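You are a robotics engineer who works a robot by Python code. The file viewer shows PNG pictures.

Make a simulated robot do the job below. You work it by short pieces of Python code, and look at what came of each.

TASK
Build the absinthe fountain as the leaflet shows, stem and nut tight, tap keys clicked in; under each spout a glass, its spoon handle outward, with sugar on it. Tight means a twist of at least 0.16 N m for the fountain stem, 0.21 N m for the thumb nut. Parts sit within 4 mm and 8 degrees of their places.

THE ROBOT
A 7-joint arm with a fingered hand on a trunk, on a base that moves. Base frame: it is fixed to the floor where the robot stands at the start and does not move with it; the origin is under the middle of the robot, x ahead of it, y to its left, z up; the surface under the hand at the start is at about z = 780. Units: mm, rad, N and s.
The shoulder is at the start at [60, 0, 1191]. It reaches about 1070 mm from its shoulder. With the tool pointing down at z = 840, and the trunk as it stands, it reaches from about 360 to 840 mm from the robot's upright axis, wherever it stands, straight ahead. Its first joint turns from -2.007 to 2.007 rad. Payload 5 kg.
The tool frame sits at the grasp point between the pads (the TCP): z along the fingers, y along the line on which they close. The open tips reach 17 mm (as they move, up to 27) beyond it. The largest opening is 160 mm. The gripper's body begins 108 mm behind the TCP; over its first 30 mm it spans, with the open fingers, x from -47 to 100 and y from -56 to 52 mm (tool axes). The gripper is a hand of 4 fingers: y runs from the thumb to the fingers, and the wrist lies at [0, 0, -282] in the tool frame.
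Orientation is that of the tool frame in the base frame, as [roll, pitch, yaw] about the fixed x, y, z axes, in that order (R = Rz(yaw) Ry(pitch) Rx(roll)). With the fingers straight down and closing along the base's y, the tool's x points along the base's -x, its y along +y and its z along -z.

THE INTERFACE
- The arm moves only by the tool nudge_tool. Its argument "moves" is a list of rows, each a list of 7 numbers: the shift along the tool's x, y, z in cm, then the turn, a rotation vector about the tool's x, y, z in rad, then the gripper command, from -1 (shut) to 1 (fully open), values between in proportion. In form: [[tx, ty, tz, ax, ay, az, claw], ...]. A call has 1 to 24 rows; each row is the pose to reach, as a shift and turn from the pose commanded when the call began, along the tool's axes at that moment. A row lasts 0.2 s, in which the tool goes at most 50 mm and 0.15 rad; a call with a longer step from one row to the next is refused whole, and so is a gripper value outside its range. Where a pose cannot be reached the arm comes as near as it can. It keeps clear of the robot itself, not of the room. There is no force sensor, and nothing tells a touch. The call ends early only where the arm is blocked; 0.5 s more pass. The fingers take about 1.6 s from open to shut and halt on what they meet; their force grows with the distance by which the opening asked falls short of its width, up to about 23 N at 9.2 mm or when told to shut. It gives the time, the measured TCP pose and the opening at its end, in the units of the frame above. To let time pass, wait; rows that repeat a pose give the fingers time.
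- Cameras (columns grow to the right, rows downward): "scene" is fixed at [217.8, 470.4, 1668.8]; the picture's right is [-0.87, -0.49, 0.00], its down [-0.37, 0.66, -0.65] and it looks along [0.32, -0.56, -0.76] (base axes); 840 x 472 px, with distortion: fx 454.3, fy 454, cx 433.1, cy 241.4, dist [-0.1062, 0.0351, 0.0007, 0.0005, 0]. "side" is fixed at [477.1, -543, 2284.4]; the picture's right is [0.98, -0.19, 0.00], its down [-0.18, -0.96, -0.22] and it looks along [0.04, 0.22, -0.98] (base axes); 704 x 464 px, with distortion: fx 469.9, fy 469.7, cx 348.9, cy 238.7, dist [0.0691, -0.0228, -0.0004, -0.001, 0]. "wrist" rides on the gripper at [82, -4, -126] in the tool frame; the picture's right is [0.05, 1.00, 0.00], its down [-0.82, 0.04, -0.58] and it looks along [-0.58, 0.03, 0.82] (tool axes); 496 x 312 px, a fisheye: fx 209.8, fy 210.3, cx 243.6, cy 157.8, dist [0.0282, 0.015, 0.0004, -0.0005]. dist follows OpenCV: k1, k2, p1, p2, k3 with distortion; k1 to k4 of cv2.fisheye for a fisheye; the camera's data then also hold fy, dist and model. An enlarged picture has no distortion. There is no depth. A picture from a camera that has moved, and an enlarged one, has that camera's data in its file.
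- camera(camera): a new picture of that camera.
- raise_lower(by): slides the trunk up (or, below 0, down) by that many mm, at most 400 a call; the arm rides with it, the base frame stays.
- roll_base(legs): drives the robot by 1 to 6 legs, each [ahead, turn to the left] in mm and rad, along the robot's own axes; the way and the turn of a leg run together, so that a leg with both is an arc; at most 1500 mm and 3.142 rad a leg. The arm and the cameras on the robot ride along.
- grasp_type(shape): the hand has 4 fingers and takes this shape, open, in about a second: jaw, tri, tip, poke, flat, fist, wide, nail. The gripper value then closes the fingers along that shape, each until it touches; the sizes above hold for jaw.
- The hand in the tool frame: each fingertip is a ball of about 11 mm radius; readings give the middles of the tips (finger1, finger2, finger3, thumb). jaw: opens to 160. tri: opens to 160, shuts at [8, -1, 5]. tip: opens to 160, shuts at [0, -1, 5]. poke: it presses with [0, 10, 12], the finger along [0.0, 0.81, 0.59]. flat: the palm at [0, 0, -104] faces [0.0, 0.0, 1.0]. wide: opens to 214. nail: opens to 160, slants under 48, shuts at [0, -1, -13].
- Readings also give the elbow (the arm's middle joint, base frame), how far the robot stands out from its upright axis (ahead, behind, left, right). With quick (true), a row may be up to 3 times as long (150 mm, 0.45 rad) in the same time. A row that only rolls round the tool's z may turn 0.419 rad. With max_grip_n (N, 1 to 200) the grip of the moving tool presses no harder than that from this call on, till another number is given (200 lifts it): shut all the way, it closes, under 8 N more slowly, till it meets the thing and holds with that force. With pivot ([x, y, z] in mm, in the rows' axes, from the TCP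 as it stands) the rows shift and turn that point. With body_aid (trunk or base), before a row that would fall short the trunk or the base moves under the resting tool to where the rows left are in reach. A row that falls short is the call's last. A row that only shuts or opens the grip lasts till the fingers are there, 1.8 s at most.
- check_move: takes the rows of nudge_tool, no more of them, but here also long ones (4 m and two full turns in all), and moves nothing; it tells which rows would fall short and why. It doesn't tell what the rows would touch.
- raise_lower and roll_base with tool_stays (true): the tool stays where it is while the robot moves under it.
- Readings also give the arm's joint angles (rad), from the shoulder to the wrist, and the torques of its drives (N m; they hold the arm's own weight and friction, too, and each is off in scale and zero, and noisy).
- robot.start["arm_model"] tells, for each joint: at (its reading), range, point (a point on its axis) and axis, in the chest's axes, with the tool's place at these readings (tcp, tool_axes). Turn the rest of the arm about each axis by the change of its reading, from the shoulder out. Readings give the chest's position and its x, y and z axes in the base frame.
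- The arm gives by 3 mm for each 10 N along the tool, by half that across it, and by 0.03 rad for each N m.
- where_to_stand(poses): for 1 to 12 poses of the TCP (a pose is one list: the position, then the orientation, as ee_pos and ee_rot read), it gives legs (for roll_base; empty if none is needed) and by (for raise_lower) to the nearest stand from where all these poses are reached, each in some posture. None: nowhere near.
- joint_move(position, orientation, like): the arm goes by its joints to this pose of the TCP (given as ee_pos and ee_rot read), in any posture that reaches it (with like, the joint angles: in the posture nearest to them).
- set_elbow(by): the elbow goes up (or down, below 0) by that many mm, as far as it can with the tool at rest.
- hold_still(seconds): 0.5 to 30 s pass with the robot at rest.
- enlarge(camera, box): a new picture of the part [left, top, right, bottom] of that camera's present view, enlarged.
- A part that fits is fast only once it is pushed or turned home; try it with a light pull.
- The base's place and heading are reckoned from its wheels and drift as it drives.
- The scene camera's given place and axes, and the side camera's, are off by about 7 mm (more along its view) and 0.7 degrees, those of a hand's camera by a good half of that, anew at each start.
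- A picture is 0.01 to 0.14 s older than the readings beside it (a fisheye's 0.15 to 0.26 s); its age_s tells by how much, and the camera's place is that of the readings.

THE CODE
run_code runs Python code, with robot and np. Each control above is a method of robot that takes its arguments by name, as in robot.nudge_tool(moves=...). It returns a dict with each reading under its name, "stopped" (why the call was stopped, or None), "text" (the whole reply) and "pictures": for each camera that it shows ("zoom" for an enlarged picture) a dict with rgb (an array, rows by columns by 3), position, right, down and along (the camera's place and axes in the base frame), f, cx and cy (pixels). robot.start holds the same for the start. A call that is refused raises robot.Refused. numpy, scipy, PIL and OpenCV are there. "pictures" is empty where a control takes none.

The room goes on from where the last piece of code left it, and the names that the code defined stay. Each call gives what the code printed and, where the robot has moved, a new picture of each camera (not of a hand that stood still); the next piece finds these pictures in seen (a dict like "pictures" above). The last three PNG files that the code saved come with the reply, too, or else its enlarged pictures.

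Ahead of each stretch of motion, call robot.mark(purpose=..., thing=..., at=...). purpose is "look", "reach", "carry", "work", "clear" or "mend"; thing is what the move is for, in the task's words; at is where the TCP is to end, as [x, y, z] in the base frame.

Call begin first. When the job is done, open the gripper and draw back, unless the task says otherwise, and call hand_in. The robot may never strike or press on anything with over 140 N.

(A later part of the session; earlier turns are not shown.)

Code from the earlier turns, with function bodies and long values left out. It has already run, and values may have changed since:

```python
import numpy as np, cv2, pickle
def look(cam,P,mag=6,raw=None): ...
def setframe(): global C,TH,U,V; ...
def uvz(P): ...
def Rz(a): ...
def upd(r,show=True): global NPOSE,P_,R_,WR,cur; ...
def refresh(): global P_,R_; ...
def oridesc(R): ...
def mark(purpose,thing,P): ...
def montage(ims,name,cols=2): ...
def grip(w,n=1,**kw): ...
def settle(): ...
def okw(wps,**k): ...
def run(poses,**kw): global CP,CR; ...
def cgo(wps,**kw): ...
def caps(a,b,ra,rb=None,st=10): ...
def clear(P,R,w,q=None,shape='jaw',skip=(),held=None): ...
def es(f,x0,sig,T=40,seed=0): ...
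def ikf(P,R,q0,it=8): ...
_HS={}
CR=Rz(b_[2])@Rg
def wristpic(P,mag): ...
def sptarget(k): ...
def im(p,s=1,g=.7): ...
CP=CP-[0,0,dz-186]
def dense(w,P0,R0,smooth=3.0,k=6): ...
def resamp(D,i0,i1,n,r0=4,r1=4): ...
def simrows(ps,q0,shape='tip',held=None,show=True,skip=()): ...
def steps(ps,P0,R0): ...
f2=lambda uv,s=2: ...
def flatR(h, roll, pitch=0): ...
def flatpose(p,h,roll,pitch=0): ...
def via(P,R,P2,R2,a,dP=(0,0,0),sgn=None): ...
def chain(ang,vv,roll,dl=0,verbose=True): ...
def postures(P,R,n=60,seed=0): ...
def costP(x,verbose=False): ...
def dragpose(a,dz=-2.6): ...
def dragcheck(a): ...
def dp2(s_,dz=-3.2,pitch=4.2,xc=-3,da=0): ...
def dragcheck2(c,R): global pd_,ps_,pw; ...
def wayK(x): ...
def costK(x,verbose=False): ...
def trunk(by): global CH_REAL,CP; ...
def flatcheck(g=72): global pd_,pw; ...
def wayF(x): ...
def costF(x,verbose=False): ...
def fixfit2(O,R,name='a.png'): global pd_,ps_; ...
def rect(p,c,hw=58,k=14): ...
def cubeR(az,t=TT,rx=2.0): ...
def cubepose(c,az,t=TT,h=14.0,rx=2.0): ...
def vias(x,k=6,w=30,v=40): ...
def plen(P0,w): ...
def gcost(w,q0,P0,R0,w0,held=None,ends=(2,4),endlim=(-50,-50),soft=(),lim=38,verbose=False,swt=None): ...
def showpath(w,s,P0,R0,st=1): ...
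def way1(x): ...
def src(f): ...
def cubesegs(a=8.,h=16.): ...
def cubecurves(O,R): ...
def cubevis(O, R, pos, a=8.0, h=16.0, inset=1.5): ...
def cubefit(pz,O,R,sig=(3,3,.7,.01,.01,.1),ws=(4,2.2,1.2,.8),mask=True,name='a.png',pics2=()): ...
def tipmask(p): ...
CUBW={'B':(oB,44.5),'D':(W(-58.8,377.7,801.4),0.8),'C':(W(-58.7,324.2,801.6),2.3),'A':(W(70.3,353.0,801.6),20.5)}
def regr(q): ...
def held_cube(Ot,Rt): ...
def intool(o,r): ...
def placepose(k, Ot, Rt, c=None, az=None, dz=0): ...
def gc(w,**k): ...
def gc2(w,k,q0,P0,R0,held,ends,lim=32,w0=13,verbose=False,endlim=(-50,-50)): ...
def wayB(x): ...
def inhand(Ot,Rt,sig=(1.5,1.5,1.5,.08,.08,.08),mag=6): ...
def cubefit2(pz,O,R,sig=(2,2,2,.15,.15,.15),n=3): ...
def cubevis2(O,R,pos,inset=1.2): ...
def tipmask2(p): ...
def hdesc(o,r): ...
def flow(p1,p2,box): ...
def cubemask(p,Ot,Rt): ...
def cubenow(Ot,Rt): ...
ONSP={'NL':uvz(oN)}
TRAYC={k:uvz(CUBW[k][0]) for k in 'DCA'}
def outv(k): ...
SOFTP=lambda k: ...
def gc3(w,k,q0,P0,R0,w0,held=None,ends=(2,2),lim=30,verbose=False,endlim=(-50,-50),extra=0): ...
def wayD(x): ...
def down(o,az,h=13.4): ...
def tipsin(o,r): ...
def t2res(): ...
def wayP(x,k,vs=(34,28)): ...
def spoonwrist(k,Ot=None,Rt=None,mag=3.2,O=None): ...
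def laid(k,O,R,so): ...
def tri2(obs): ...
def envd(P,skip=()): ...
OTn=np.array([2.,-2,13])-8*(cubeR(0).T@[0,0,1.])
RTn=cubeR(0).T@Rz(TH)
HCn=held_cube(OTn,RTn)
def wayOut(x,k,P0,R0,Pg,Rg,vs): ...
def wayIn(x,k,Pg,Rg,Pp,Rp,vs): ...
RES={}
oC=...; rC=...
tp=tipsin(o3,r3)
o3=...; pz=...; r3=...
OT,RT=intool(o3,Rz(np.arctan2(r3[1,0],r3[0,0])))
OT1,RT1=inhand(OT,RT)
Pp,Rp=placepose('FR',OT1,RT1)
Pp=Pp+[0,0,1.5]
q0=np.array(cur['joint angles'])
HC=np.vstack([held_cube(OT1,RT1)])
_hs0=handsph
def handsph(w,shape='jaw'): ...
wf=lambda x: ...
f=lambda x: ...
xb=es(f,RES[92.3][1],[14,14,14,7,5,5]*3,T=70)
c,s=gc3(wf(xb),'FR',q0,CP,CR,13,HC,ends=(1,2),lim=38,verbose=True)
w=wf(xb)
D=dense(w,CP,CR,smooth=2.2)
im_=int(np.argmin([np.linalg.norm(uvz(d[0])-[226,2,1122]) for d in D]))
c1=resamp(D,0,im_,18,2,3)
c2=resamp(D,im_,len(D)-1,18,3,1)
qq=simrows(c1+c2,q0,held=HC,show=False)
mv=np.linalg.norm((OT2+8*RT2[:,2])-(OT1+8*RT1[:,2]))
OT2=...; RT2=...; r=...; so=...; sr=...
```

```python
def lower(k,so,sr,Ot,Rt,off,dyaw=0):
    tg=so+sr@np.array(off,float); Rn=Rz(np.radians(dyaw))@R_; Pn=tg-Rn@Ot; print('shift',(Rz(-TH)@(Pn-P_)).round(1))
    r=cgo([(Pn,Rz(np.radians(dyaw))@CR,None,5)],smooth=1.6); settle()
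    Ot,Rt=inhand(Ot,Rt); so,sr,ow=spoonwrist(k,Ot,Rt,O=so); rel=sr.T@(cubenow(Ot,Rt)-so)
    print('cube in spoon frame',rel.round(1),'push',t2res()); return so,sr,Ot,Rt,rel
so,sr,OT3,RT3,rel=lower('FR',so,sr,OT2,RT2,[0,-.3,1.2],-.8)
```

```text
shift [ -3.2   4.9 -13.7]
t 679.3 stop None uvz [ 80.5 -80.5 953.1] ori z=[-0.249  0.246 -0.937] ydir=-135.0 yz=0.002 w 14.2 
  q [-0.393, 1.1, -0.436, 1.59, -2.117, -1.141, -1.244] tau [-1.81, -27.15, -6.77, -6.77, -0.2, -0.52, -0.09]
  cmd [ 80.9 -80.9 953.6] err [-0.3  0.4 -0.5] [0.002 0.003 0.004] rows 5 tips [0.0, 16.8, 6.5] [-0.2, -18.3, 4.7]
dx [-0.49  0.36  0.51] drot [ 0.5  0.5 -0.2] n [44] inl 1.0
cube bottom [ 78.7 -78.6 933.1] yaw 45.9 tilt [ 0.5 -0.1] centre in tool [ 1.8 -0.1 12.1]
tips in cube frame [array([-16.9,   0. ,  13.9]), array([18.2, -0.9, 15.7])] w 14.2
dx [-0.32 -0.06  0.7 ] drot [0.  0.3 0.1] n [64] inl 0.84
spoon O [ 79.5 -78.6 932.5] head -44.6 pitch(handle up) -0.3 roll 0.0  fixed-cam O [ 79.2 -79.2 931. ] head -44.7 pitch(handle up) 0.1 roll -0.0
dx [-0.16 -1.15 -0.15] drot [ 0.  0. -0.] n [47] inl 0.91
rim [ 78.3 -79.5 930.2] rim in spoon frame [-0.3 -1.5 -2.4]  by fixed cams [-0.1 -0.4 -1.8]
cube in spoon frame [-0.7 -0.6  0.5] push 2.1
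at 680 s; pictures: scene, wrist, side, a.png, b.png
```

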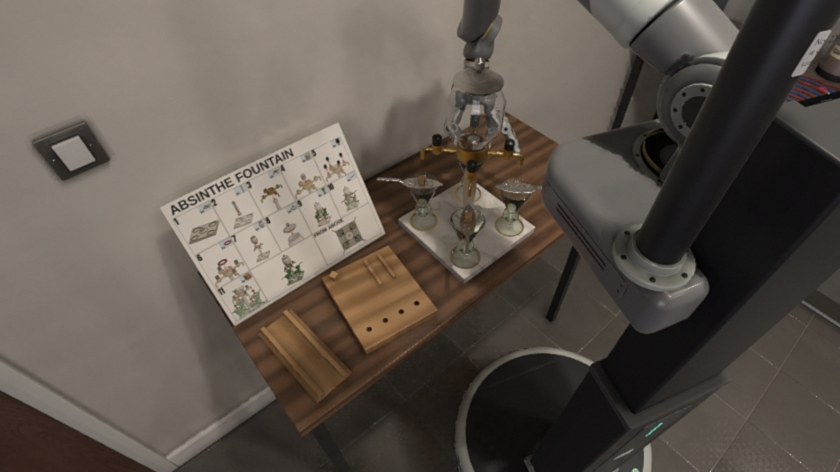

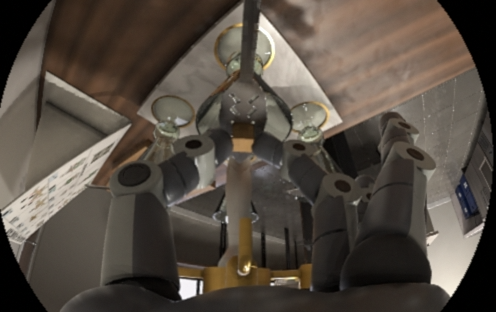

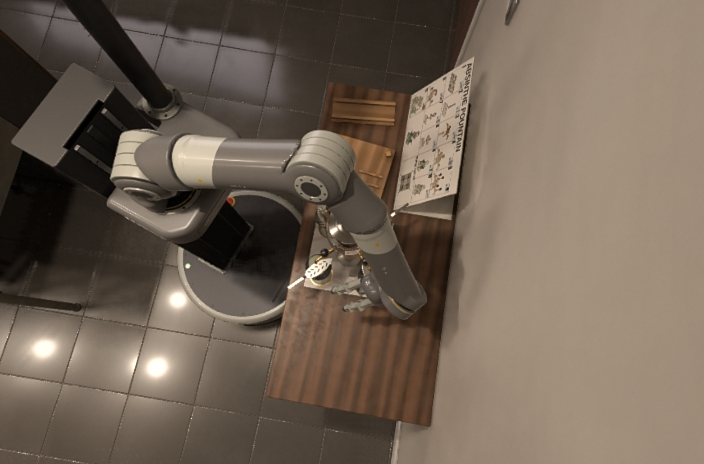

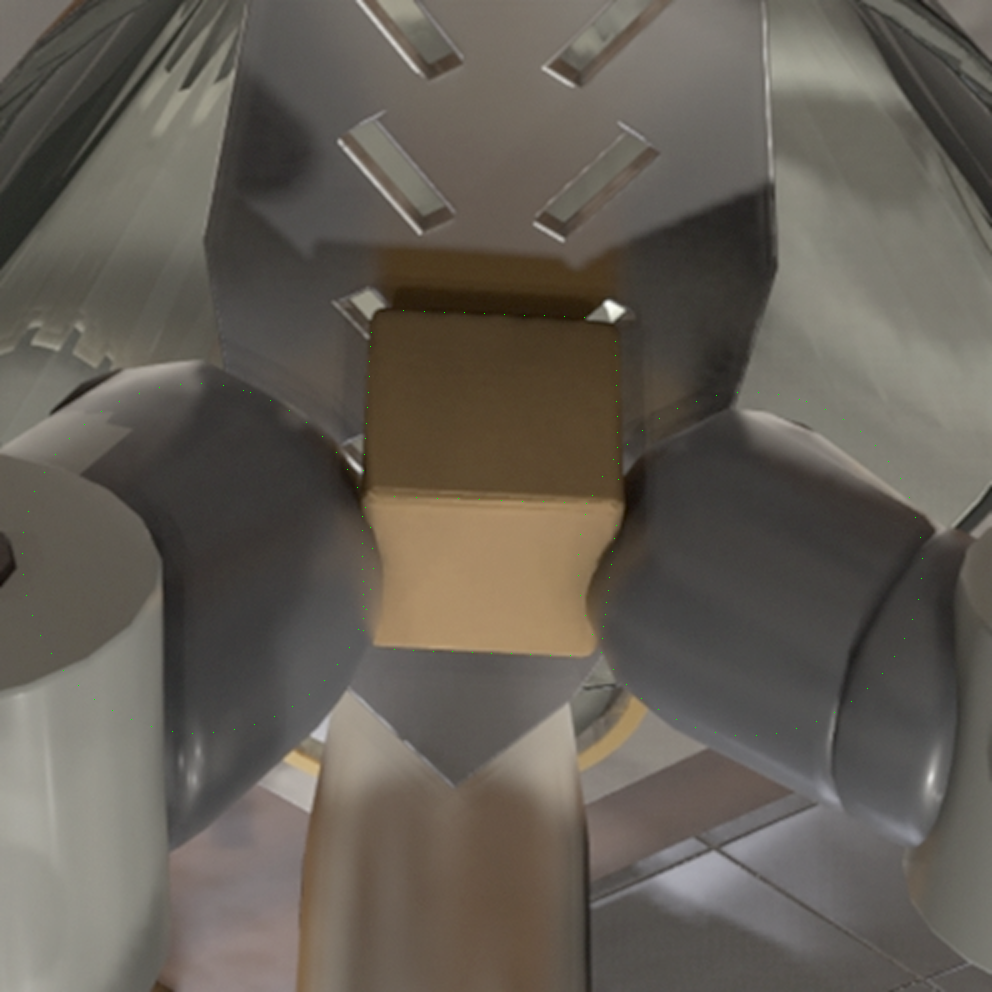

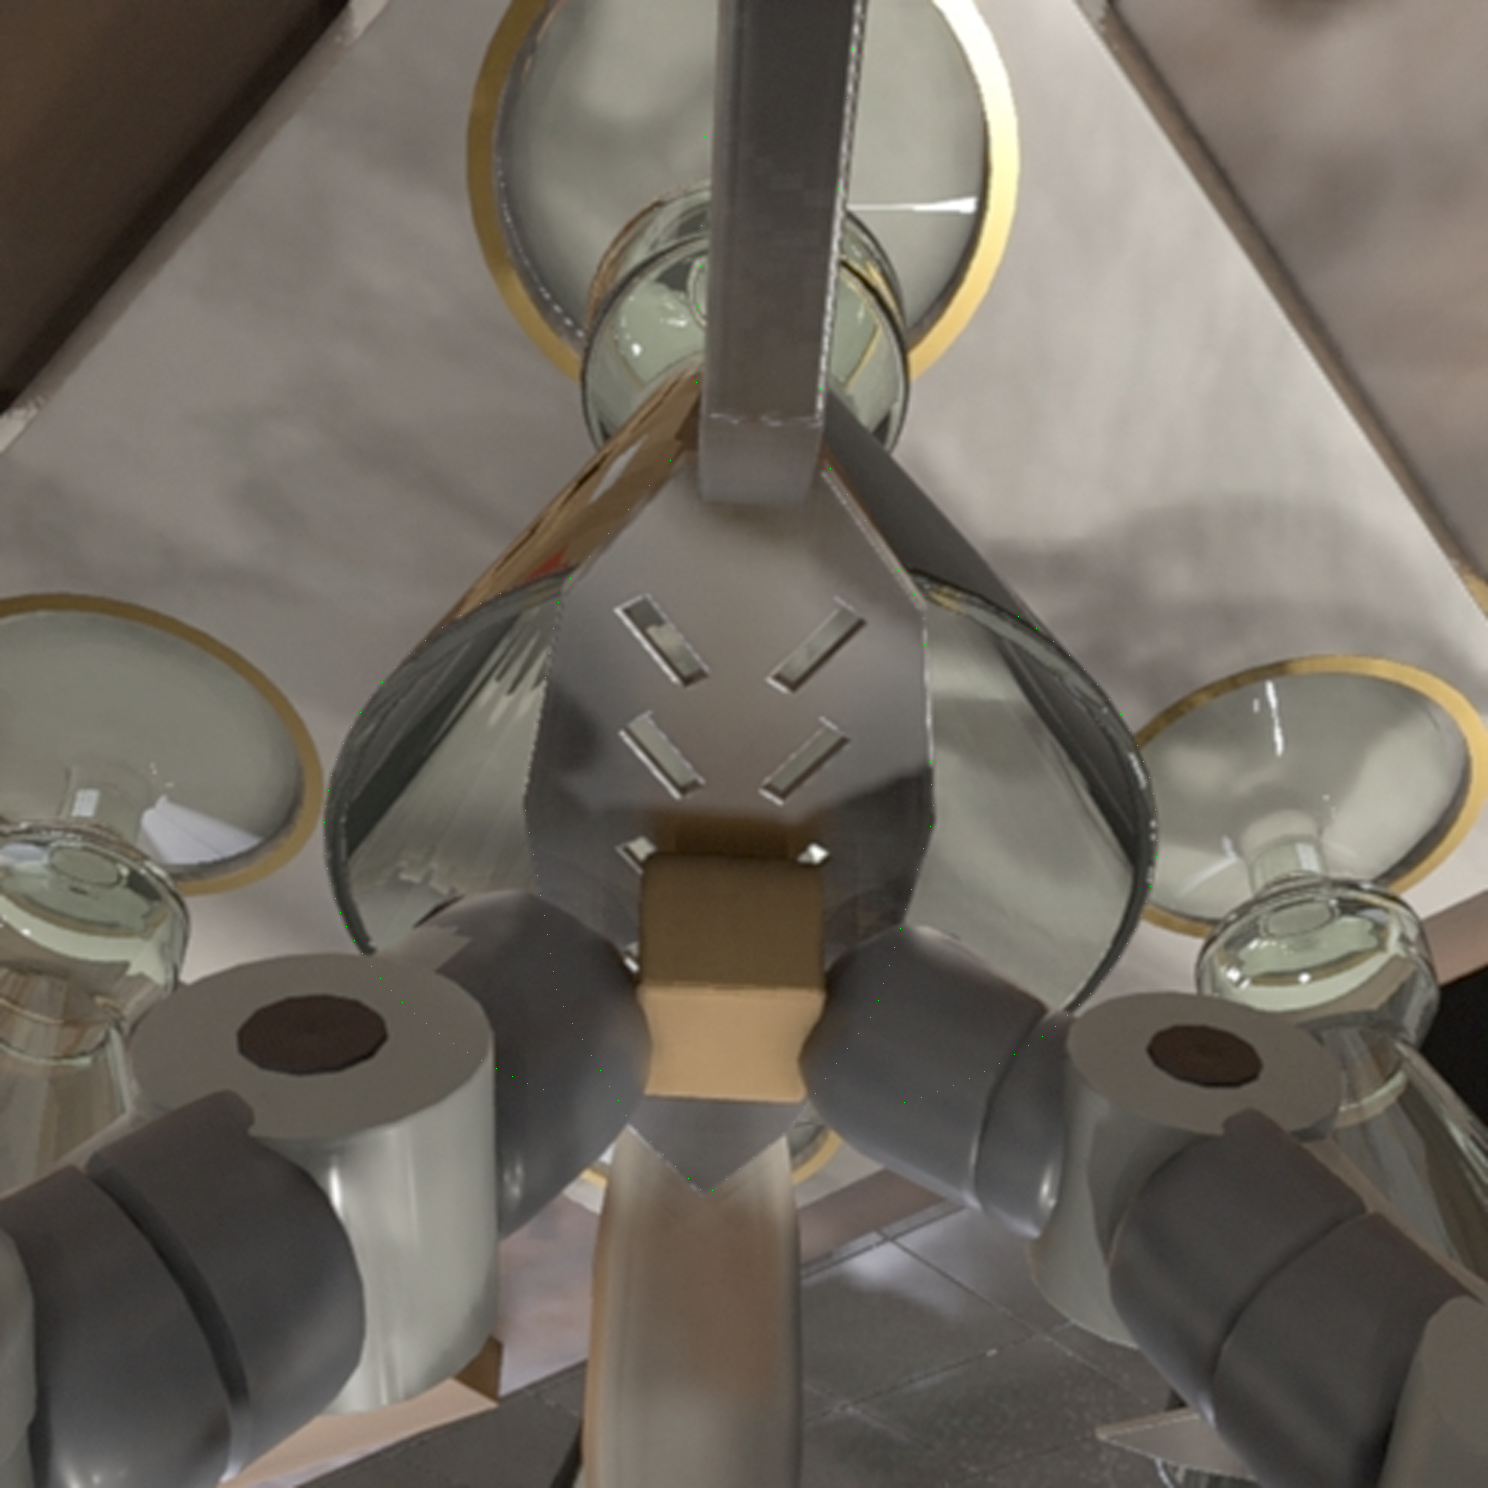

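```python
mark('clear','sugar cube',P_+outv('FR')*12+[0,0,17])
r=grip(28)
oR,rR=laid('FR',cubenow(OT3,RT3),R_@RT3,so)
ONSP['FR']=uvz(oR)
```

```text
t 681.4 stop None uvz [ 81.2 -79.8 952.8] ori z=[-0.249  0.246 -0.937] ydir=-135.0 yz=0.002 w 28.1 
  q [-0.393, 1.101, -0.436, 1.592, -2.117, -1.14, -1.246] tau [-1.42, -27.93, -7.27, -7.35, -0.26, -0.64, -0.07]
  cmd [ 80.8 -80.8 953.4] err [ 0.5  1.  -0.6] [0.002 0.002 0.003] rows 1 tips [0.7, 23.9, 6.2] [-0.1, -26.5, 4.0]
dx [0.3  0.75 0.49] drot [ 0.   0.1 -0.1] n [76] inl 0.84
spoon O [ 80.3 -78.3 933. ] head -44.9 pitch(handle up) -0.1 roll 0.0  fixed-cam O [ 79.2 -79.2 931. ] head -44.7 pitch(handle up) 0.1 roll -0.0
dx [-0.12 -1.08 -0.16] drot [ 0.  0. -0.] n [43] inl 0.88
rim [ 79.1 -79.2 930.7] rim in spoon frame [-0.2 -1.5 -2.4]  by fixed cams [-0.1 -0.4 -1.8]
dx [-0.17  0.23  0.04] drot [ 0.1 -0.  -1.2] n [70] inl 1.0
cube bottom [ 79.1 -77.9 933.1] yaw 44.7 tilt [ 0.  -0.1] centre in tool [ 1.5  0.2 12. ]
cube in spoon frame [-1.1 -0.6  0. ] cube-rim [0.  1.2 0. ]
at 681 s; pictures: scene, wrist, side, b.png, a.png
```

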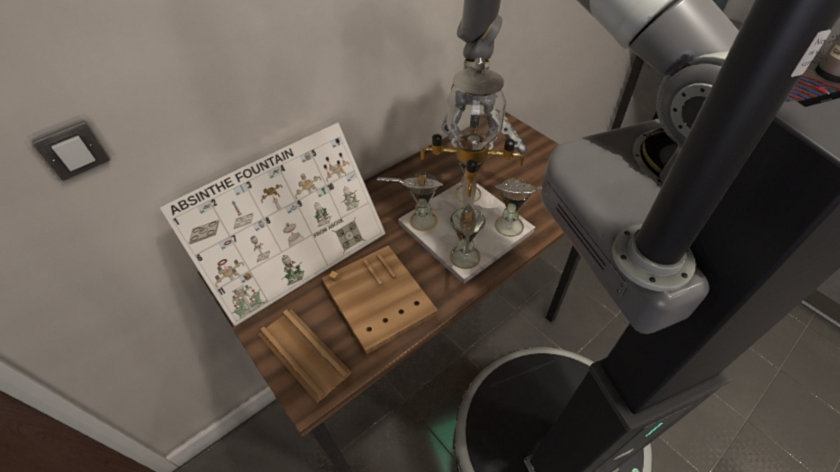

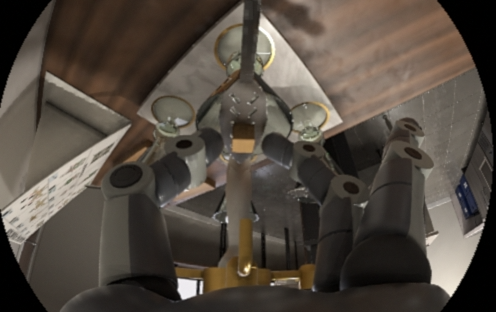

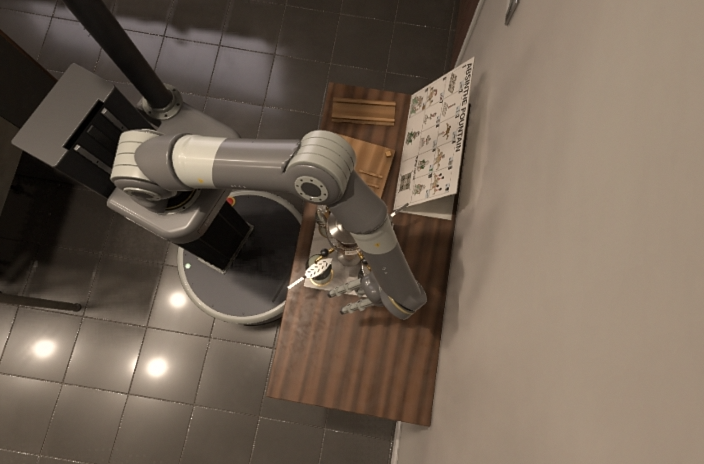

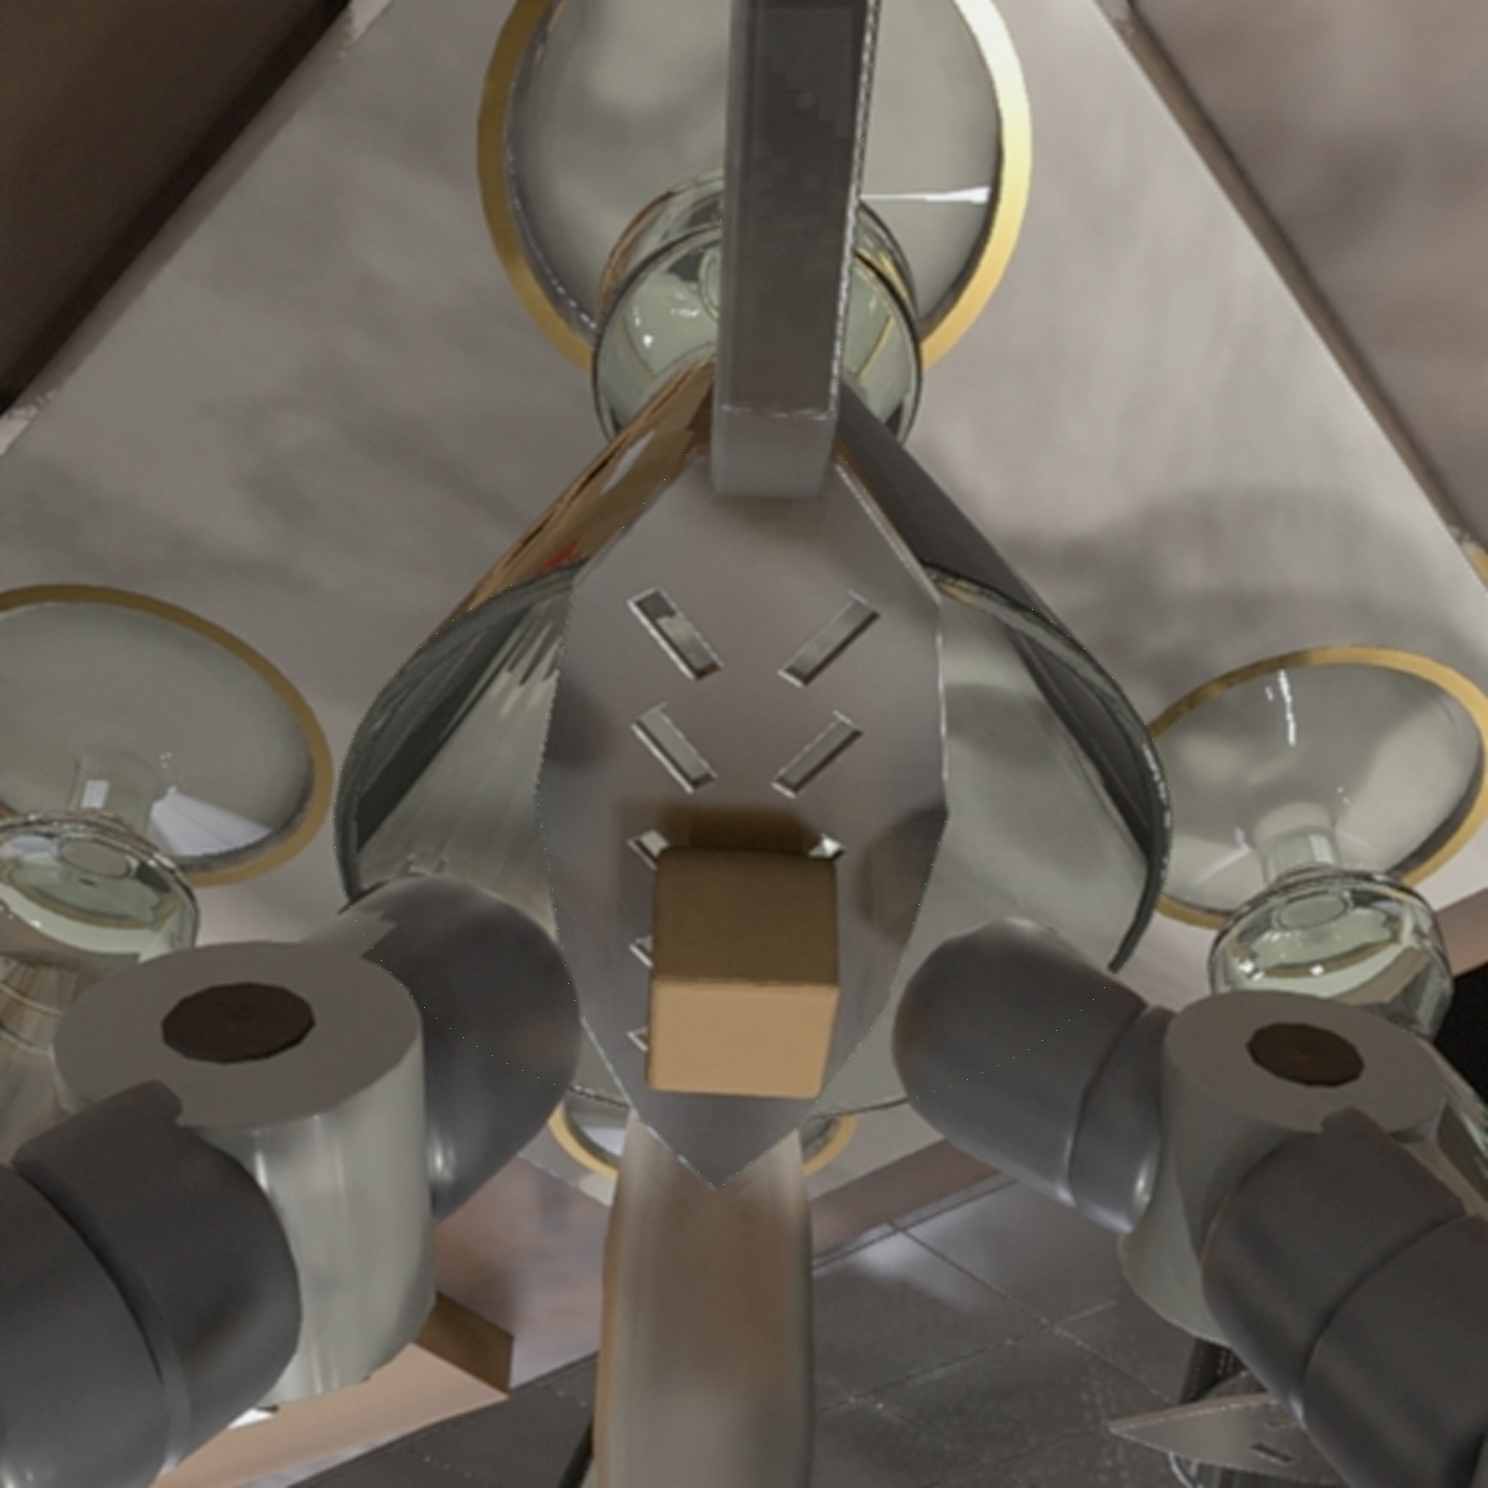

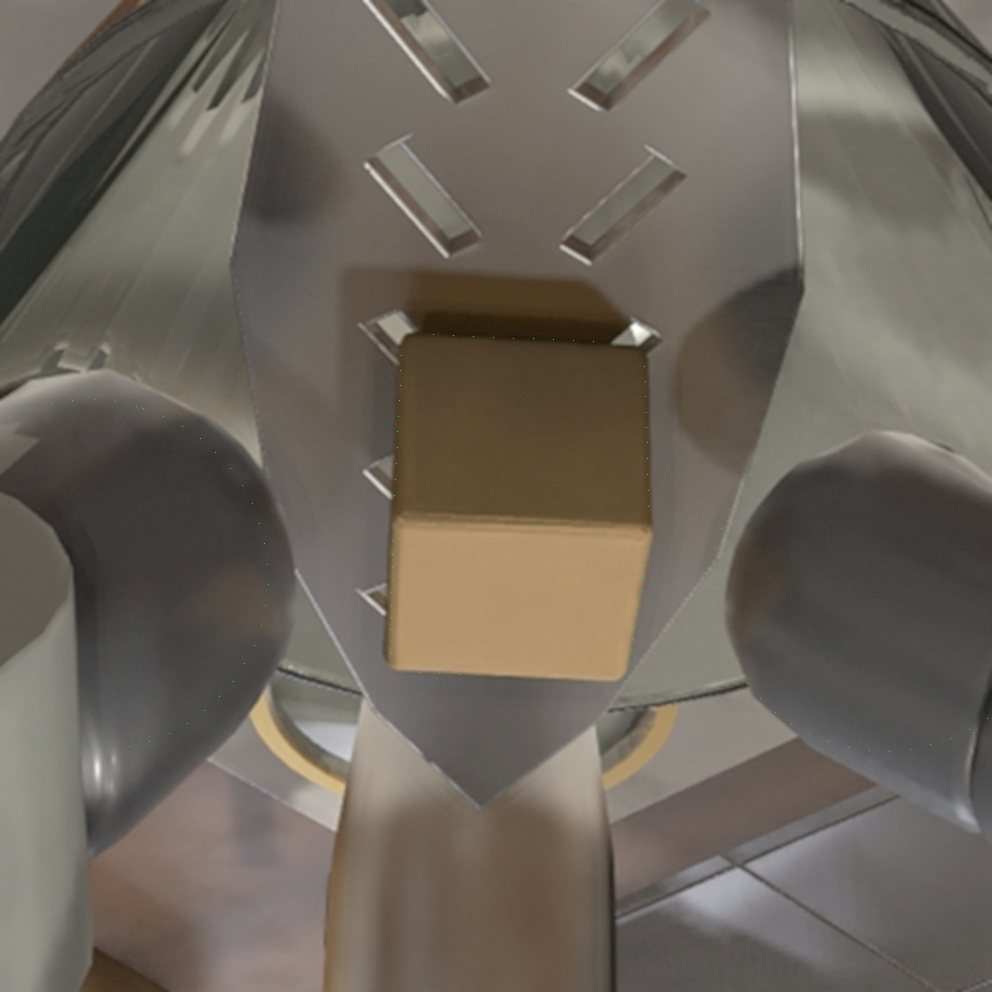

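```python
q0=np.array(cur['joint angles']); P0,R0=CP.copy(),CR.copy()
PpN,RpN=placepose('NR',OTn,RTn); PpN=PpN+[0,0,1.5]
def wayOut2(x,k,P0,R0,Pg,Rg,vs): return [(P0+outv(k)*12+[0,0,17],R0,31,9),(P0+outv(k)*30+[0,0,27],R0,31,20)]+[(a[0],a[1],31,v) for a,v in zip(vias(x),vs)]+[(Pg+[0,0,40],Rg,31,36),(Pg+[0,0,16],Rg,31,14)]
PgA,RgA=cubepose(CUBW['A'][0],20.5,h=14.1)
VS=(34,34,38)
f=lambda x:gc3(wayOut2(x,'FR',P0,R0,PgA,RgA,VS),'FR',q0,P0,R0,28,lim=38,endlim=(-50,-50))[0]
xa=es(f,[215,-163,1059,75,17,-9, 229,1,1127,70,25,37, 120,240,1020,55,22,4],[14,14,14,8,5,5]*3,T=70)
c,s=gc3(wayOut2(xa,'FR',P0,R0,PgA,RgA,VS),'FR',q0,P0,R0,28,lim=38,verbose=True); showpath(wayOut2(xa,'FR',P0,R0,PgA,RgA,VS),s,P0,R0,2)
qg=ikf(PgA,RgA,s['q'])[0]; print(qg.round(2))
for p in postures(PpN,RpN,40): print(p, sorted((round(v),k) for k,v in clear(PpN,RpN,14,p[1],'tip').items() if k[0] in('fore','upper','wrist','cam','box'))[:3])
```

```text
evals 761 cost 53.1 [ 205. -155. 1076.   90.   12.    6.  242.   10. 1114.   61.   25.   21.  165.  247. 1021.   46.   21.   -4.]
rows 33 err 0.4 marg 0.65 q [-1.3   1.26 -0.34  1.73 -0.68 -0.27 -0.19] sw -21 dqmax 0.23 [(26, 0, 'palm/tapFR'), (29, 2, 'thumb/tapFR'), (32, 2, 'f0/tapFR'), (34, 0, 'box/tapFR'), (34, 0, 'f-30/tapFR'), (38, 13, 'f30/tapFR'), (38, 14, 'thumb/wall'), (38, 20, 'cam/stem'), (38, 22, 'thumb/leaflet'), (39, 0, 'box/stem')]
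0 [ 81. -81. 954.] min 4 f0 FR [-0.39  1.1  -0.44  1.59 -2.12 -1.14 -1.25]
2 [ 88. -88. 967.] min 12 f0 cubeFR [-0.39  1.08 -0.45  1.58 -2.12 -1.17 -1.22]
4 [ 110. -106.  988.] min 34 f0 tapFR [-0.36  1.07 -0.46  1.51 -2.11 -1.24 -1.12]
6 [ 141. -122. 1016.] min 49 f0 tapFR [-0.35  1.05 -0.5   1.47 -2.06 -1.27 -0.88]
8 [ 172. -137. 1045.] min 56 f-30 tapFR [-0.35  1.02 -0.54  1.43 -2.02 -1.28 -0.63]
10 [ 201. -150. 1073.] min 47 f-30 tapFR [-0.36  1.   -0.58  1.39 -1.98 -1.28 -0.37]
12 [ 217. -104. 1088.] min 38 f30 tapFR [-0.41  0.96 -0.57  1.44 -1.91 -1.26 -0.13]
14 [ 229.  -48. 1101.] min 38 thumb wall [-0.47  0.91 -0.55  1.51 -1.84 -1.2   0.08]
16 [ 239.    8. 1111.] min 42 thumb wall [-0.55  0.85 -0.53  1.6  -1.76 -1.09  0.25]
18 [ 221.   74. 1089.] min 55 cam stem [-0.68  0.83 -0.51  1.71 -1.74 -0.93  0.18]
20 [ 199.  142. 1063.] min 38 cam stem [-0.81  0.83 -0.49  1.79 -1.71 -0.77  0.11]
22 [ 177.  209. 1036.] min 38 thumb leaflet [-0.94  0.86 -0.45  1.82 -1.68 -0.62  0.07]
24 [151. 262. 998.] min 43 thumb leaflet [-1.03  0.91 -0.39  1.84 -1.59 -0.46  0.04]
26 [119. 298. 945.] min 47 thumb leaflet [-1.06  0.99 -0.28  1.85 -1.27 -0.29 -0.13]
28 [ 87. 333. 892.] min 51 thumb leaflet [-1.2   1.11 -0.31  1.82 -0.87 -0.27 -0.23]
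30 [ 68. 353. 849.] min 19 thumb cubeA [-1.3   1.22 -0.33  1.76 -0.7  -0.26 -0.19]
32 [ 68. 353. 836.] min 11 thumb cubeA [-1.3   1.26 -0.34  1.73 -0.68 -0.27 -0.19]
[-1.31  1.3  -0.34  1.71 -0.66 -0.29 -0.19]
(-15, array([-0.12,  0.86, -0.3 ,  2.42, -1.05, -0.72, -1.39]), 0.14) [(32, ('box', 'tapNR')), (39, ('box', 'stem'))]
(3, array([ 0.27,  0.82,  0.06,  2.42, -1.05, -0.41, -1.7 ]), 0.14) [(32, ('box', 'tapNR')), (39, ('box', 'stem'))]
(19, array([ 0.62,  0.88,  0.39,  2.42, -0.49, -0.16, -2.5 ]), 0.14) [(32, ('box', 'tapNR')), (39, ('box', 'stem'))]
(36, array([ 0.92,  1.03,  0.66,  2.42,  1.05, -0.27,  2.17]), 0.14) [(32, ('box', 'tapNR')), (39, ('box', 'stem'))]
(51, array([ 1.12,  1.19,  0.84,  2.42,  1.33, -0.51,  1.91]), 0.14) [(32, ('box', 'tapNR')), (39, ('box', 'stem'))]
(70, array([ 1.31,  1.43,  1.  ,  2.42,  1.46, -0.85,  1.81]), 0.14) [(32, ('box', 'tapNR')), (39, ('box', 'stem'))]
(-43, array([-0.6 ,  1.1 , -0.75,  2.42,  1.6 ,  1.24,  1.44]), 0.14) [(32, ('box', 'tapNR')), (39, ('box', 'stem'))]
(-5, array([ 0.09,  0.83, -0.11,  2.42,  1.79,  0.55,  1.32]), 0.14) [(32, ('box', 'tapNR')), (39, ('box', 'stem'))]
(18, array([0.61, 0.88, 0.37, 2.42, 2.49, 0.17, 0.64]), 0.14) [(32, ('box', 'tapNR')), (39, ('box', 'stem'))]
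(36, array([ 0.92,  1.02,  0.66,  2.42, -2.23,  0.26, -1.1 ]), 0.14) [(32, ('box', 'tapNR')), (39, ('box', 'stem'))]
(66, array([ 1.28,  1.39,  0.97,  2.42, -2.11,  0.79, -1.74]), 0.14) [(32, ('box', 'tapNR')), (39, ('box', 'stem'))]
at 681 s; pictures: none, as the robot has not moved
```

```python
xaA=xa.copy()
TRAYA=TRAYC.pop('A')
VS2=(36,36,36,32)
f=lambda x:gc3(wayIn(x,'NR',PgA,RgA,PpN,RpN,VS2),'NR',qg,PgA,RgA,13,HCn,ends=(2,2),lim=38)[0]
xn=es(f,[150,230,1030,30,20,0, 235,0,1130,40,22,10, 120,-200,1090,45,20,0, -70,-170,1010,45,21,0],[18,18,18,8,5,5]*4,T=110)
c,s=gc3(wayIn(xn,'NR',PgA,RgA,PpN,RpN,VS2),'NR',qg,PgA,RgA,13,HCn,ends=(2,2),lim=38,verbose=True); showpath(wayIn(xn,'NR',PgA,RgA,PpN,RpN,VS2),s,PgA,RgA,1)
TRAYC['A']=TRAYA
```

```text
evals 985 cost 65.8 [ 153.  265. 1007.   60.   24.   -4.  264.  -13. 1120.   39.   31.    5.  157. -187. 1116.   62.   27.  -11. -101. -182.  996.   65.   24.  -10.]
rows 40 err 0.2 marg 0.11 q [-0.26  0.86 -0.46  2.45 -1.06 -0.85 -1.27] sw -22 dqmax 0.18 [(21, 39, 'thumb/tapNR'), (25, 39, 'f0/tapNR'), (32, 37, 'held/tapNR'), (35, 39, 'palm/tapNR'), (38, 0, 'thumb/leaflet'), (39, 13, 'cam/stem'), (39, 21, 'f30/stem'), (39, 21, 'f30/tapFR'), (39, 39, 'f-30/tapNR'), (40, 18, 'thumb/wall')]
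0 [ 68. 353. 822.] min -5 held tray [-1.31  1.29 -0.34  1.71 -0.66 -0.28 -0.19]
1 [ 68. 353. 829.] min 2 held tray [-1.31  1.27 -0.34  1.72 -0.67 -0.28 -0.19]
2 [ 68. 353. 839.] min 12 held tray [-1.3   1.25 -0.34  1.74 -0.69 -0.27 -0.19]
3 [ 69. 353. 849.] min 23 held tray [-1.3   1.22 -0.33  1.76 -0.7  -0.26 -0.19]
4 [ 75. 346. 867.] min 40 held tray [-1.27  1.18 -0.33  1.79 -0.76 -0.29 -0.22]
5 [ 89. 331. 893.] min 53 thumb leaflet [-1.21  1.12 -0.34  1.83 -0.87 -0.34 -0.27]
6 [104. 315. 920.] min 52 thumb leaflet [-1.14  1.06 -0.34  1.85 -1.03 -0.39 -0.3 ]
7 [120. 299. 947.] min 51 thumb leaflet [-1.08  1.   -0.35  1.86 -1.2  -0.45 -0.3 ]
8 [135. 284. 975.] min 50 thumb leaflet [-1.03  0.96 -0.37  1.85 -1.37 -0.53 -0.28]
9 [ 150.  266. 1000.] min 49 thumb leaflet [-0.99  0.92 -0.41  1.83 -1.49 -0.62 -0.27]
10 [ 163.  239. 1017.] min 46 thumb leaflet [-0.95  0.9  -0.43  1.83 -1.51 -0.67 -0.27]
11 [ 175.  208. 1030.] min 42 thumb leaflet [-0.9   0.87 -0.44  1.84 -1.5  -0.69 -0.25]
12 [ 188.  177. 1043.] min 38 thumb leaflet [-0.85  0.86 -0.46  1.85 -1.5  -0.72 -0.23]
13 [ 200.  146. 1055.] min 39 cam stem [-0.81  0.84 -0.48  1.84 -1.51 -0.75 -0.2 ]
14 [ 213.  115. 1068.] min 40 cam stem [-0.76  0.83 -0.5   1.83 -1.51 -0.78 -0.17]
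15 [ 225.   84. 1081.] min 48 cam stem [-0.71  0.82 -0.52  1.81 -1.52 -0.81 -0.12]
16 [ 238.   53. 1094.] min 54 thumb wall [-0.67  0.82 -0.53  1.79 -1.53 -0.85 -0.07]
17 [ 250.   21. 1106.] min 46 thumb wall [-0.62  0.81 -0.55  1.76 -1.54 -0.88 -0.01]
18 [ 258.  -10. 1117.] min 40 thumb wall [-0.57  0.82 -0.56  1.72 -1.55 -0.92  0.02]
19 [ 247.  -40. 1120.] min 47 thumb wall [-0.51  0.81 -0.57  1.72 -1.56 -0.99 -0.06]
20 [ 228.  -71. 1119.] min 50 f30 stem [-0.45  0.82 -0.58  1.72 -1.58 -1.06 -0.17]
21 [ 210. -102. 1118.] min 39 f30 tapFR [-0.39  0.82 -0.59  1.71 -1.6  -1.14 -0.28]
22 [ 191. -132. 1117.] min 39 f30 tapFR [-0.34  0.83 -0.6   1.69 -1.63 -1.21 -0.38]
23 [ 172. -163. 1117.] min 46 f-30 stem [-0.28  0.85 -0.61  1.66 -1.66 -1.28 -0.48]
24 [ 150. -184. 1112.] min 60 f-30 stem [-0.24  0.86 -0.62  1.67 -1.68 -1.31 -0.58]
25 [ 122. -186. 1100.] min 59 f-30 stem [-0.24  0.84 -0.63  1.75 -1.67 -1.28 -0.67]
26 [  94. -186. 1087.] min 58 f-30 stem [-0.24  0.83 -0.64  1.83 -1.66 -1.25 -0.77]
27 [  65. -185. 1073.] min 52 f-30 tapNR [-0.24  0.83 -0.64  1.91 -1.65 -1.22 -0.86]
28 [  36. -185. 1060.] min 47 f-30 tapNR [-0.23  0.83 -0.65  1.98 -1.63 -1.19 -0.96]
29 [   7. -184. 1046.] min 39 f-30 tapNR [-0.21  0.83 -0.65  2.04 -1.6  -1.16 -1.06]
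30 [ -22. -183. 1033.] min 47 f-30 tapNR [-0.19  0.84 -0.66  2.11 -1.58 -1.14 -1.17]
31 [ -51. -183. 1019.] min 51 f30 spoonNR [-0.17  0.86 -0.66  2.16 -1.54 -1.12 -1.27]
32 [ -80. -182. 1006.] min 51 f30 spoonNR [-0.14  0.88 -0.66  2.21 -1.51 -1.1  -1.38]
33 [ -98. -174.  995.] min 43 f0 spoonNR [-0.13  0.89 -0.65  2.27 -1.46 -1.07 -1.44]
34 [ -99. -153.  989.] min 30 f0 spoonNR [-0.16  0.88 -0.61  2.33 -1.38 -1.01 -1.4 ]
35 [ -98. -130.  983.] min 21 f0 spoonNR [-0.19  0.87 -0.57  2.38 -1.28 -0.96 -1.35]
36 [ -97. -108.  977.] min 17 held spoonNR [-0.21  0.86 -0.52  2.43 -1.17 -0.9  -1.31]
37 [-93. -91. 972.] min 17 held NR [-0.24  0.85 -0.48  2.45 -1.09 -0.86 -1.28]
38 [-86. -83. 968.] min 14 held NR [-0.26  0.86 -0.46  2.45 -1.07 -0.85 -1.27]
39 [-85. -82. 967.] min 13 held NR [-0.26  0.86 -0.46  2.45 -1.06 -0.85 -1.27]
at 681 s; pictures: none, as the robot has not moved
```

```python
w=wayOut2(xaA,'FR',CP,CR,PgA,RgA,VS); print(okw(w))
D=dense(w,CP,CR,smooth=2.2)
im_=int(np.argmin([np.linalg.norm(uvz(d[0])-[239,8,1111]) for d in D]))
c1=resamp(D,0,im_,19,1,3); c2=resamp(D,im_,len(D)-1,19,3,1)
print(steps(c1,CP,CR),steps(c2,c1[-1][0],c1[-1][1]))
qq=simrows(c1+c2,q0,show=False)
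assert okw(w)[0]
mark('reach','sugar cube',PgA)
r=run(c1); print('pred',qq[18].round(2))
if abs(np.array(cur['joint angles'])-qq[18]).max()<.2 and not r['stopped']:
    r=run(c2); settle(); print('pred',qq[-1].round(2))
    cA=CUBW['A'][0]; pz=wristpic(cA+[0,0,8],5)
    oA,rA=cubefit(pz,cA+[0,0,.5],Rz(TH+np.radians(CUBW['A'][1])),sig=(3,3,.7,.01,.01,.1))
p1=look('side',sptarget('FR'),14); p2=look('scene',sptarget('FR'),10)
montage([im(p1,1.1),im(p2,1.1)],'m.png')
```

```text
(True, 'every row is in reach')
(array([ 0.,  4.,  8., 11., 18., 22., 22., 22., 22., 22., 22., 17., 27., 29., 29., 29., 27., 15.,  2.]), array([0.  , 0.  , 0.  , 0.  , 0.02, 0.11, 0.13, 0.13, 0.13, 0.13, 0.13, 0.13, 0.13, 0.13, 0.13, 0.13, 0.12, 0.05, 0.01])) (array([ 2., 15., 32., 36., 36., 36., 36., 36., 35., 33., 34., 34., 34., 34., 33., 22., 13.,  5.,  0.]), array([0.  , 0.02, 0.02, 0.03, 0.03, 0.03, 0.03, 0.03, 0.02, 0.05, 0.08, 0.08, 0.08, 0.08, 0.08, 0.04, 0.  , 0.  , 0.  ]))
t 685.5 stop None uvz [ 239.8    4.3 1109. ] ori z=[ 0.197  0.362 -0.911] ydir=133.4 yz=0.138 w 30.8 
  q [-0.541, 0.857, -0.527, 1.595, -1.77, -1.091, 0.243] tau [-1.35, -28.58, -6.78, -10.21, 0.43, -0.22, -0.09]
  cmd [ 239.2    5.9 1111.1] err [ 0.6 -1.6 -2.1] [-0.007  0.001 -0.002] rows 19 tips [0.6, 25.6, 5.0] [-0.1, -27.9, 4.1]
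pred [-0.54  0.86 -0.53  1.6  -1.76 -1.1   0.25]
t 689.7 stop None uvz [ 69.1 355.8 837. ] ori z=[ 0.325  0.159 -0.932] ydir=111.1 yz=0.033 w 30.9 
  q [-1.311, 1.258, -0.344, 1.735, -0.682, -0.281, -0.18] tau [-1.81, -27.03, -7.1, -4.97, -0.03, -0.36, -0.04]
  cmd [ 68.3 353.1 836.4] err [0.8 2.6 0.6] [ 0.002 -0.002 -0.001] rows 19 tips [0.6, 25.6, 5.0] [-0.1, -27.9, 4.1]
pred [-1.3   1.26 -0.34  1.74 -0.68 -0.27 -0.19]
dx [0.31 1.82 0.24] drot [ 0.1 -0.3  0.8] n [70] inl 0.77
cube bottom [ 69.9 354.8 802.3] yaw 21.3 tilt [-0.2 -0.1] centre in tool [ 9.3 -2.2 24.9]
at 690 s; pictures: scene, wrist, side, a.png, m.png
```

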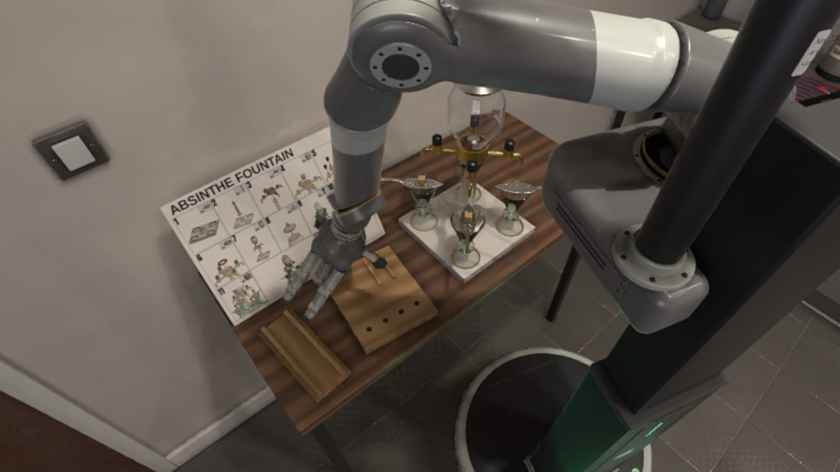

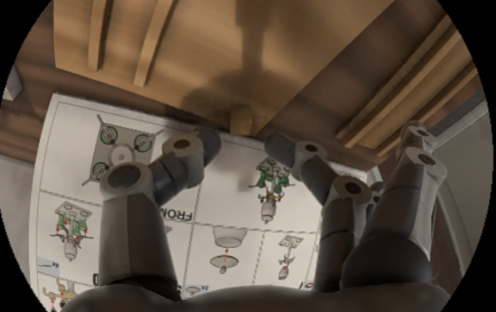

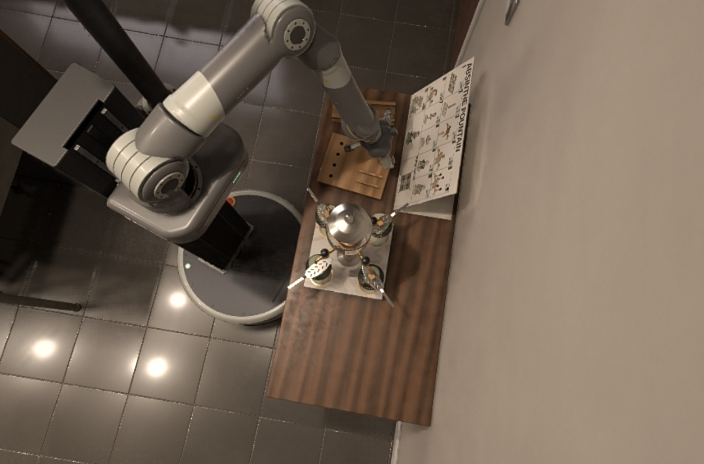

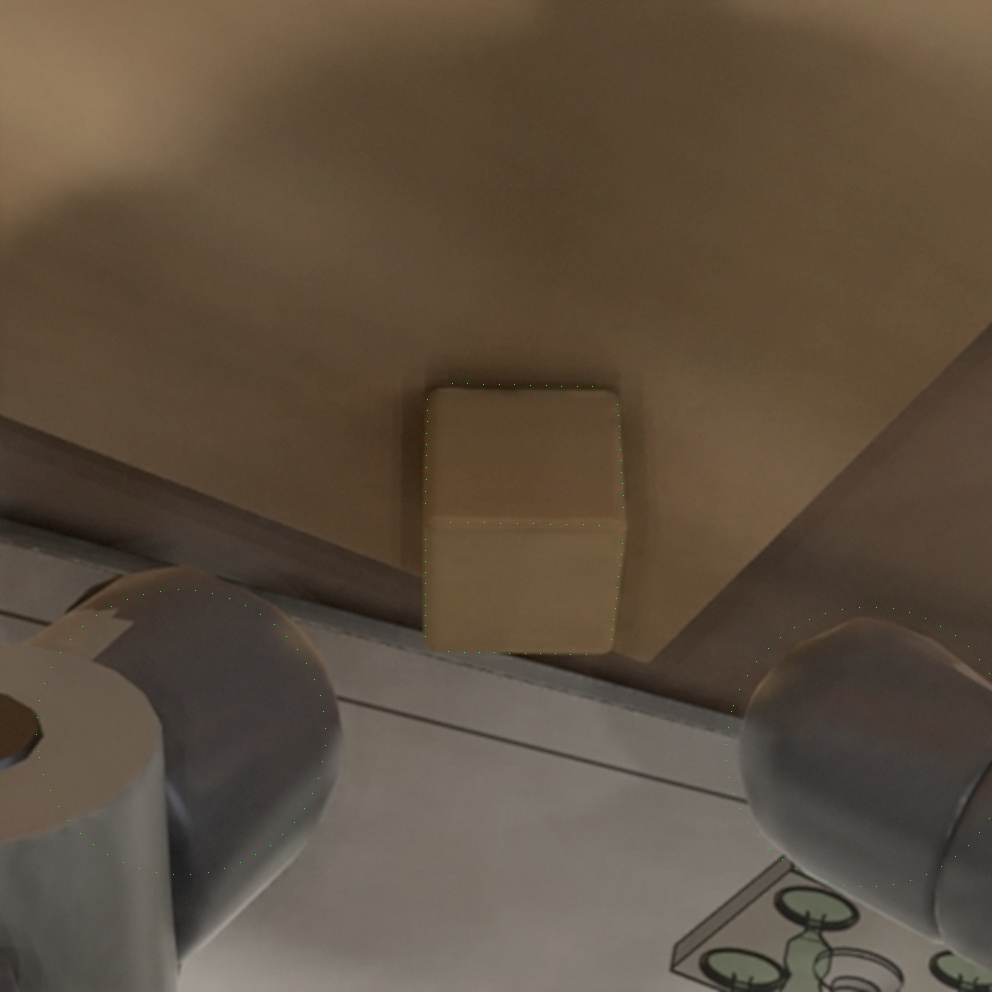

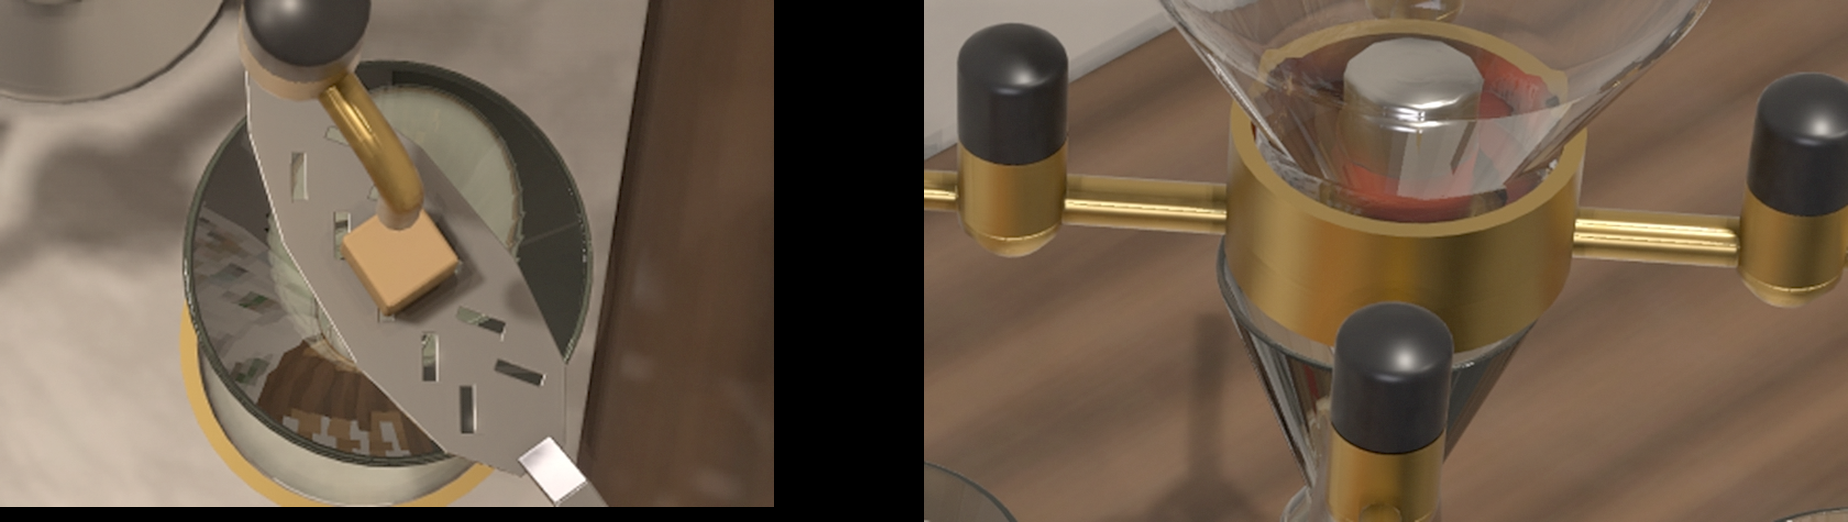

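```python
down(oA-[0,0,.3],21.0); print('push N',t2res(),'tips',tipsin(oA,rA))
pz=wristpic(oA+[0,0,10],6)
o3,r3=cubefit(pz,oA+[0,0,.3],rA,sig=(2,2,.7,.01,.01,.1)); tp=tipsin(o3,r3); print(tp)
if abs(tp[0][0]+tp[1][0])/2<3 and abs(tp[0][1]+tp[1][1])<7 and max(tp[0][2],tp[1][2])<17.3 and t2res()>1.5:
    r=grip(13,max_grip_n=6); print('push N',t2res())
    pz=wristpic(o3+[0,0,10],6)
    o3,r3=cubefit(pz,o3,r3,sig=(2,2,.7,.05,.05,.1)); print(tipsin(o3,r3),cur['fingertips'])
```

```text
t 691.4 stop None uvz [ 68.7 355.1 822.3] ori z=[ 0.326  0.16  -0.932] ydir=111.7 yz=0.030 w 22.8 
  q [-1.323, 1.297, -0.358, 1.709, -0.682, -0.295, -0.157] tau [-2.4, -25.33, -6.2, -5.16, 0.03, -0.63, -0.11]
  cmd [ 67.8 355.4 820.1] err [ 0.9 -0.3  2.2] [-0.001 -0.004 -0.   ] rows 4 tips [-0.4, 15.7, 4.7] [-0.1, -22.0, 3.1]
push N 2.2 tips [array([ 1. , 16.5, 16.2]), array([  0.4, -21.2,  16.5])]
dx [ 0.45 -0.46 -0.31] drot [-0.  -0.2 -1.8] n [59] inl 0.81
cube bottom [ 70.5 354.5 802.3] yaw 19.4 tilt [-0.5 -0.2] centre in tool [ 3.  -1.5 11.6]
[array([ 0.1, 17. , 16.2]), array([  0.7, -20.7,  16.5])]
t 692.5 stop None uvz [ 68.6 354.8 822.8] ori z=[ 0.326  0.158 -0.932] ydir=111.7 yz=0.029 w 18.6 
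  q [-1.326, 1.297, -0.36, 1.709, -0.681, -0.295, -0.159] tau [-2.71, -24.95, -5.67, -5.25, -0.1, -0.78, -0.01]
  cmd [ 68.  355.3 820.7] err [ 0.6 -0.5  2.1] [-0.002 -0.004 -0.001] rows 1 tips [-0.2, 14.8, 4.0] [-0.3, -21.2, 2.8]
push N 2.9
dx [ 0.4  -0.72 -0.15] drot [ 0.8 -0.5  2.1] n [50] inl 0.92
cube bottom [ 71.2 354.  802.2] yaw 21.5 tilt [-0.7 -1.1] centre in tool [ 2.8 -2.2 12.4]
[array([-0.2, 16.8, 17.2]), array([ -0.4, -19.2,  17.8])] [[30.1, 108.5, -1.7], [-0.2, 14.8, 4.0], [-29.7, 105.8, -1.3], [-0.3, -21.2, 2.8]]
at 692 s; pictures: scene, wrist, side, a.png
```

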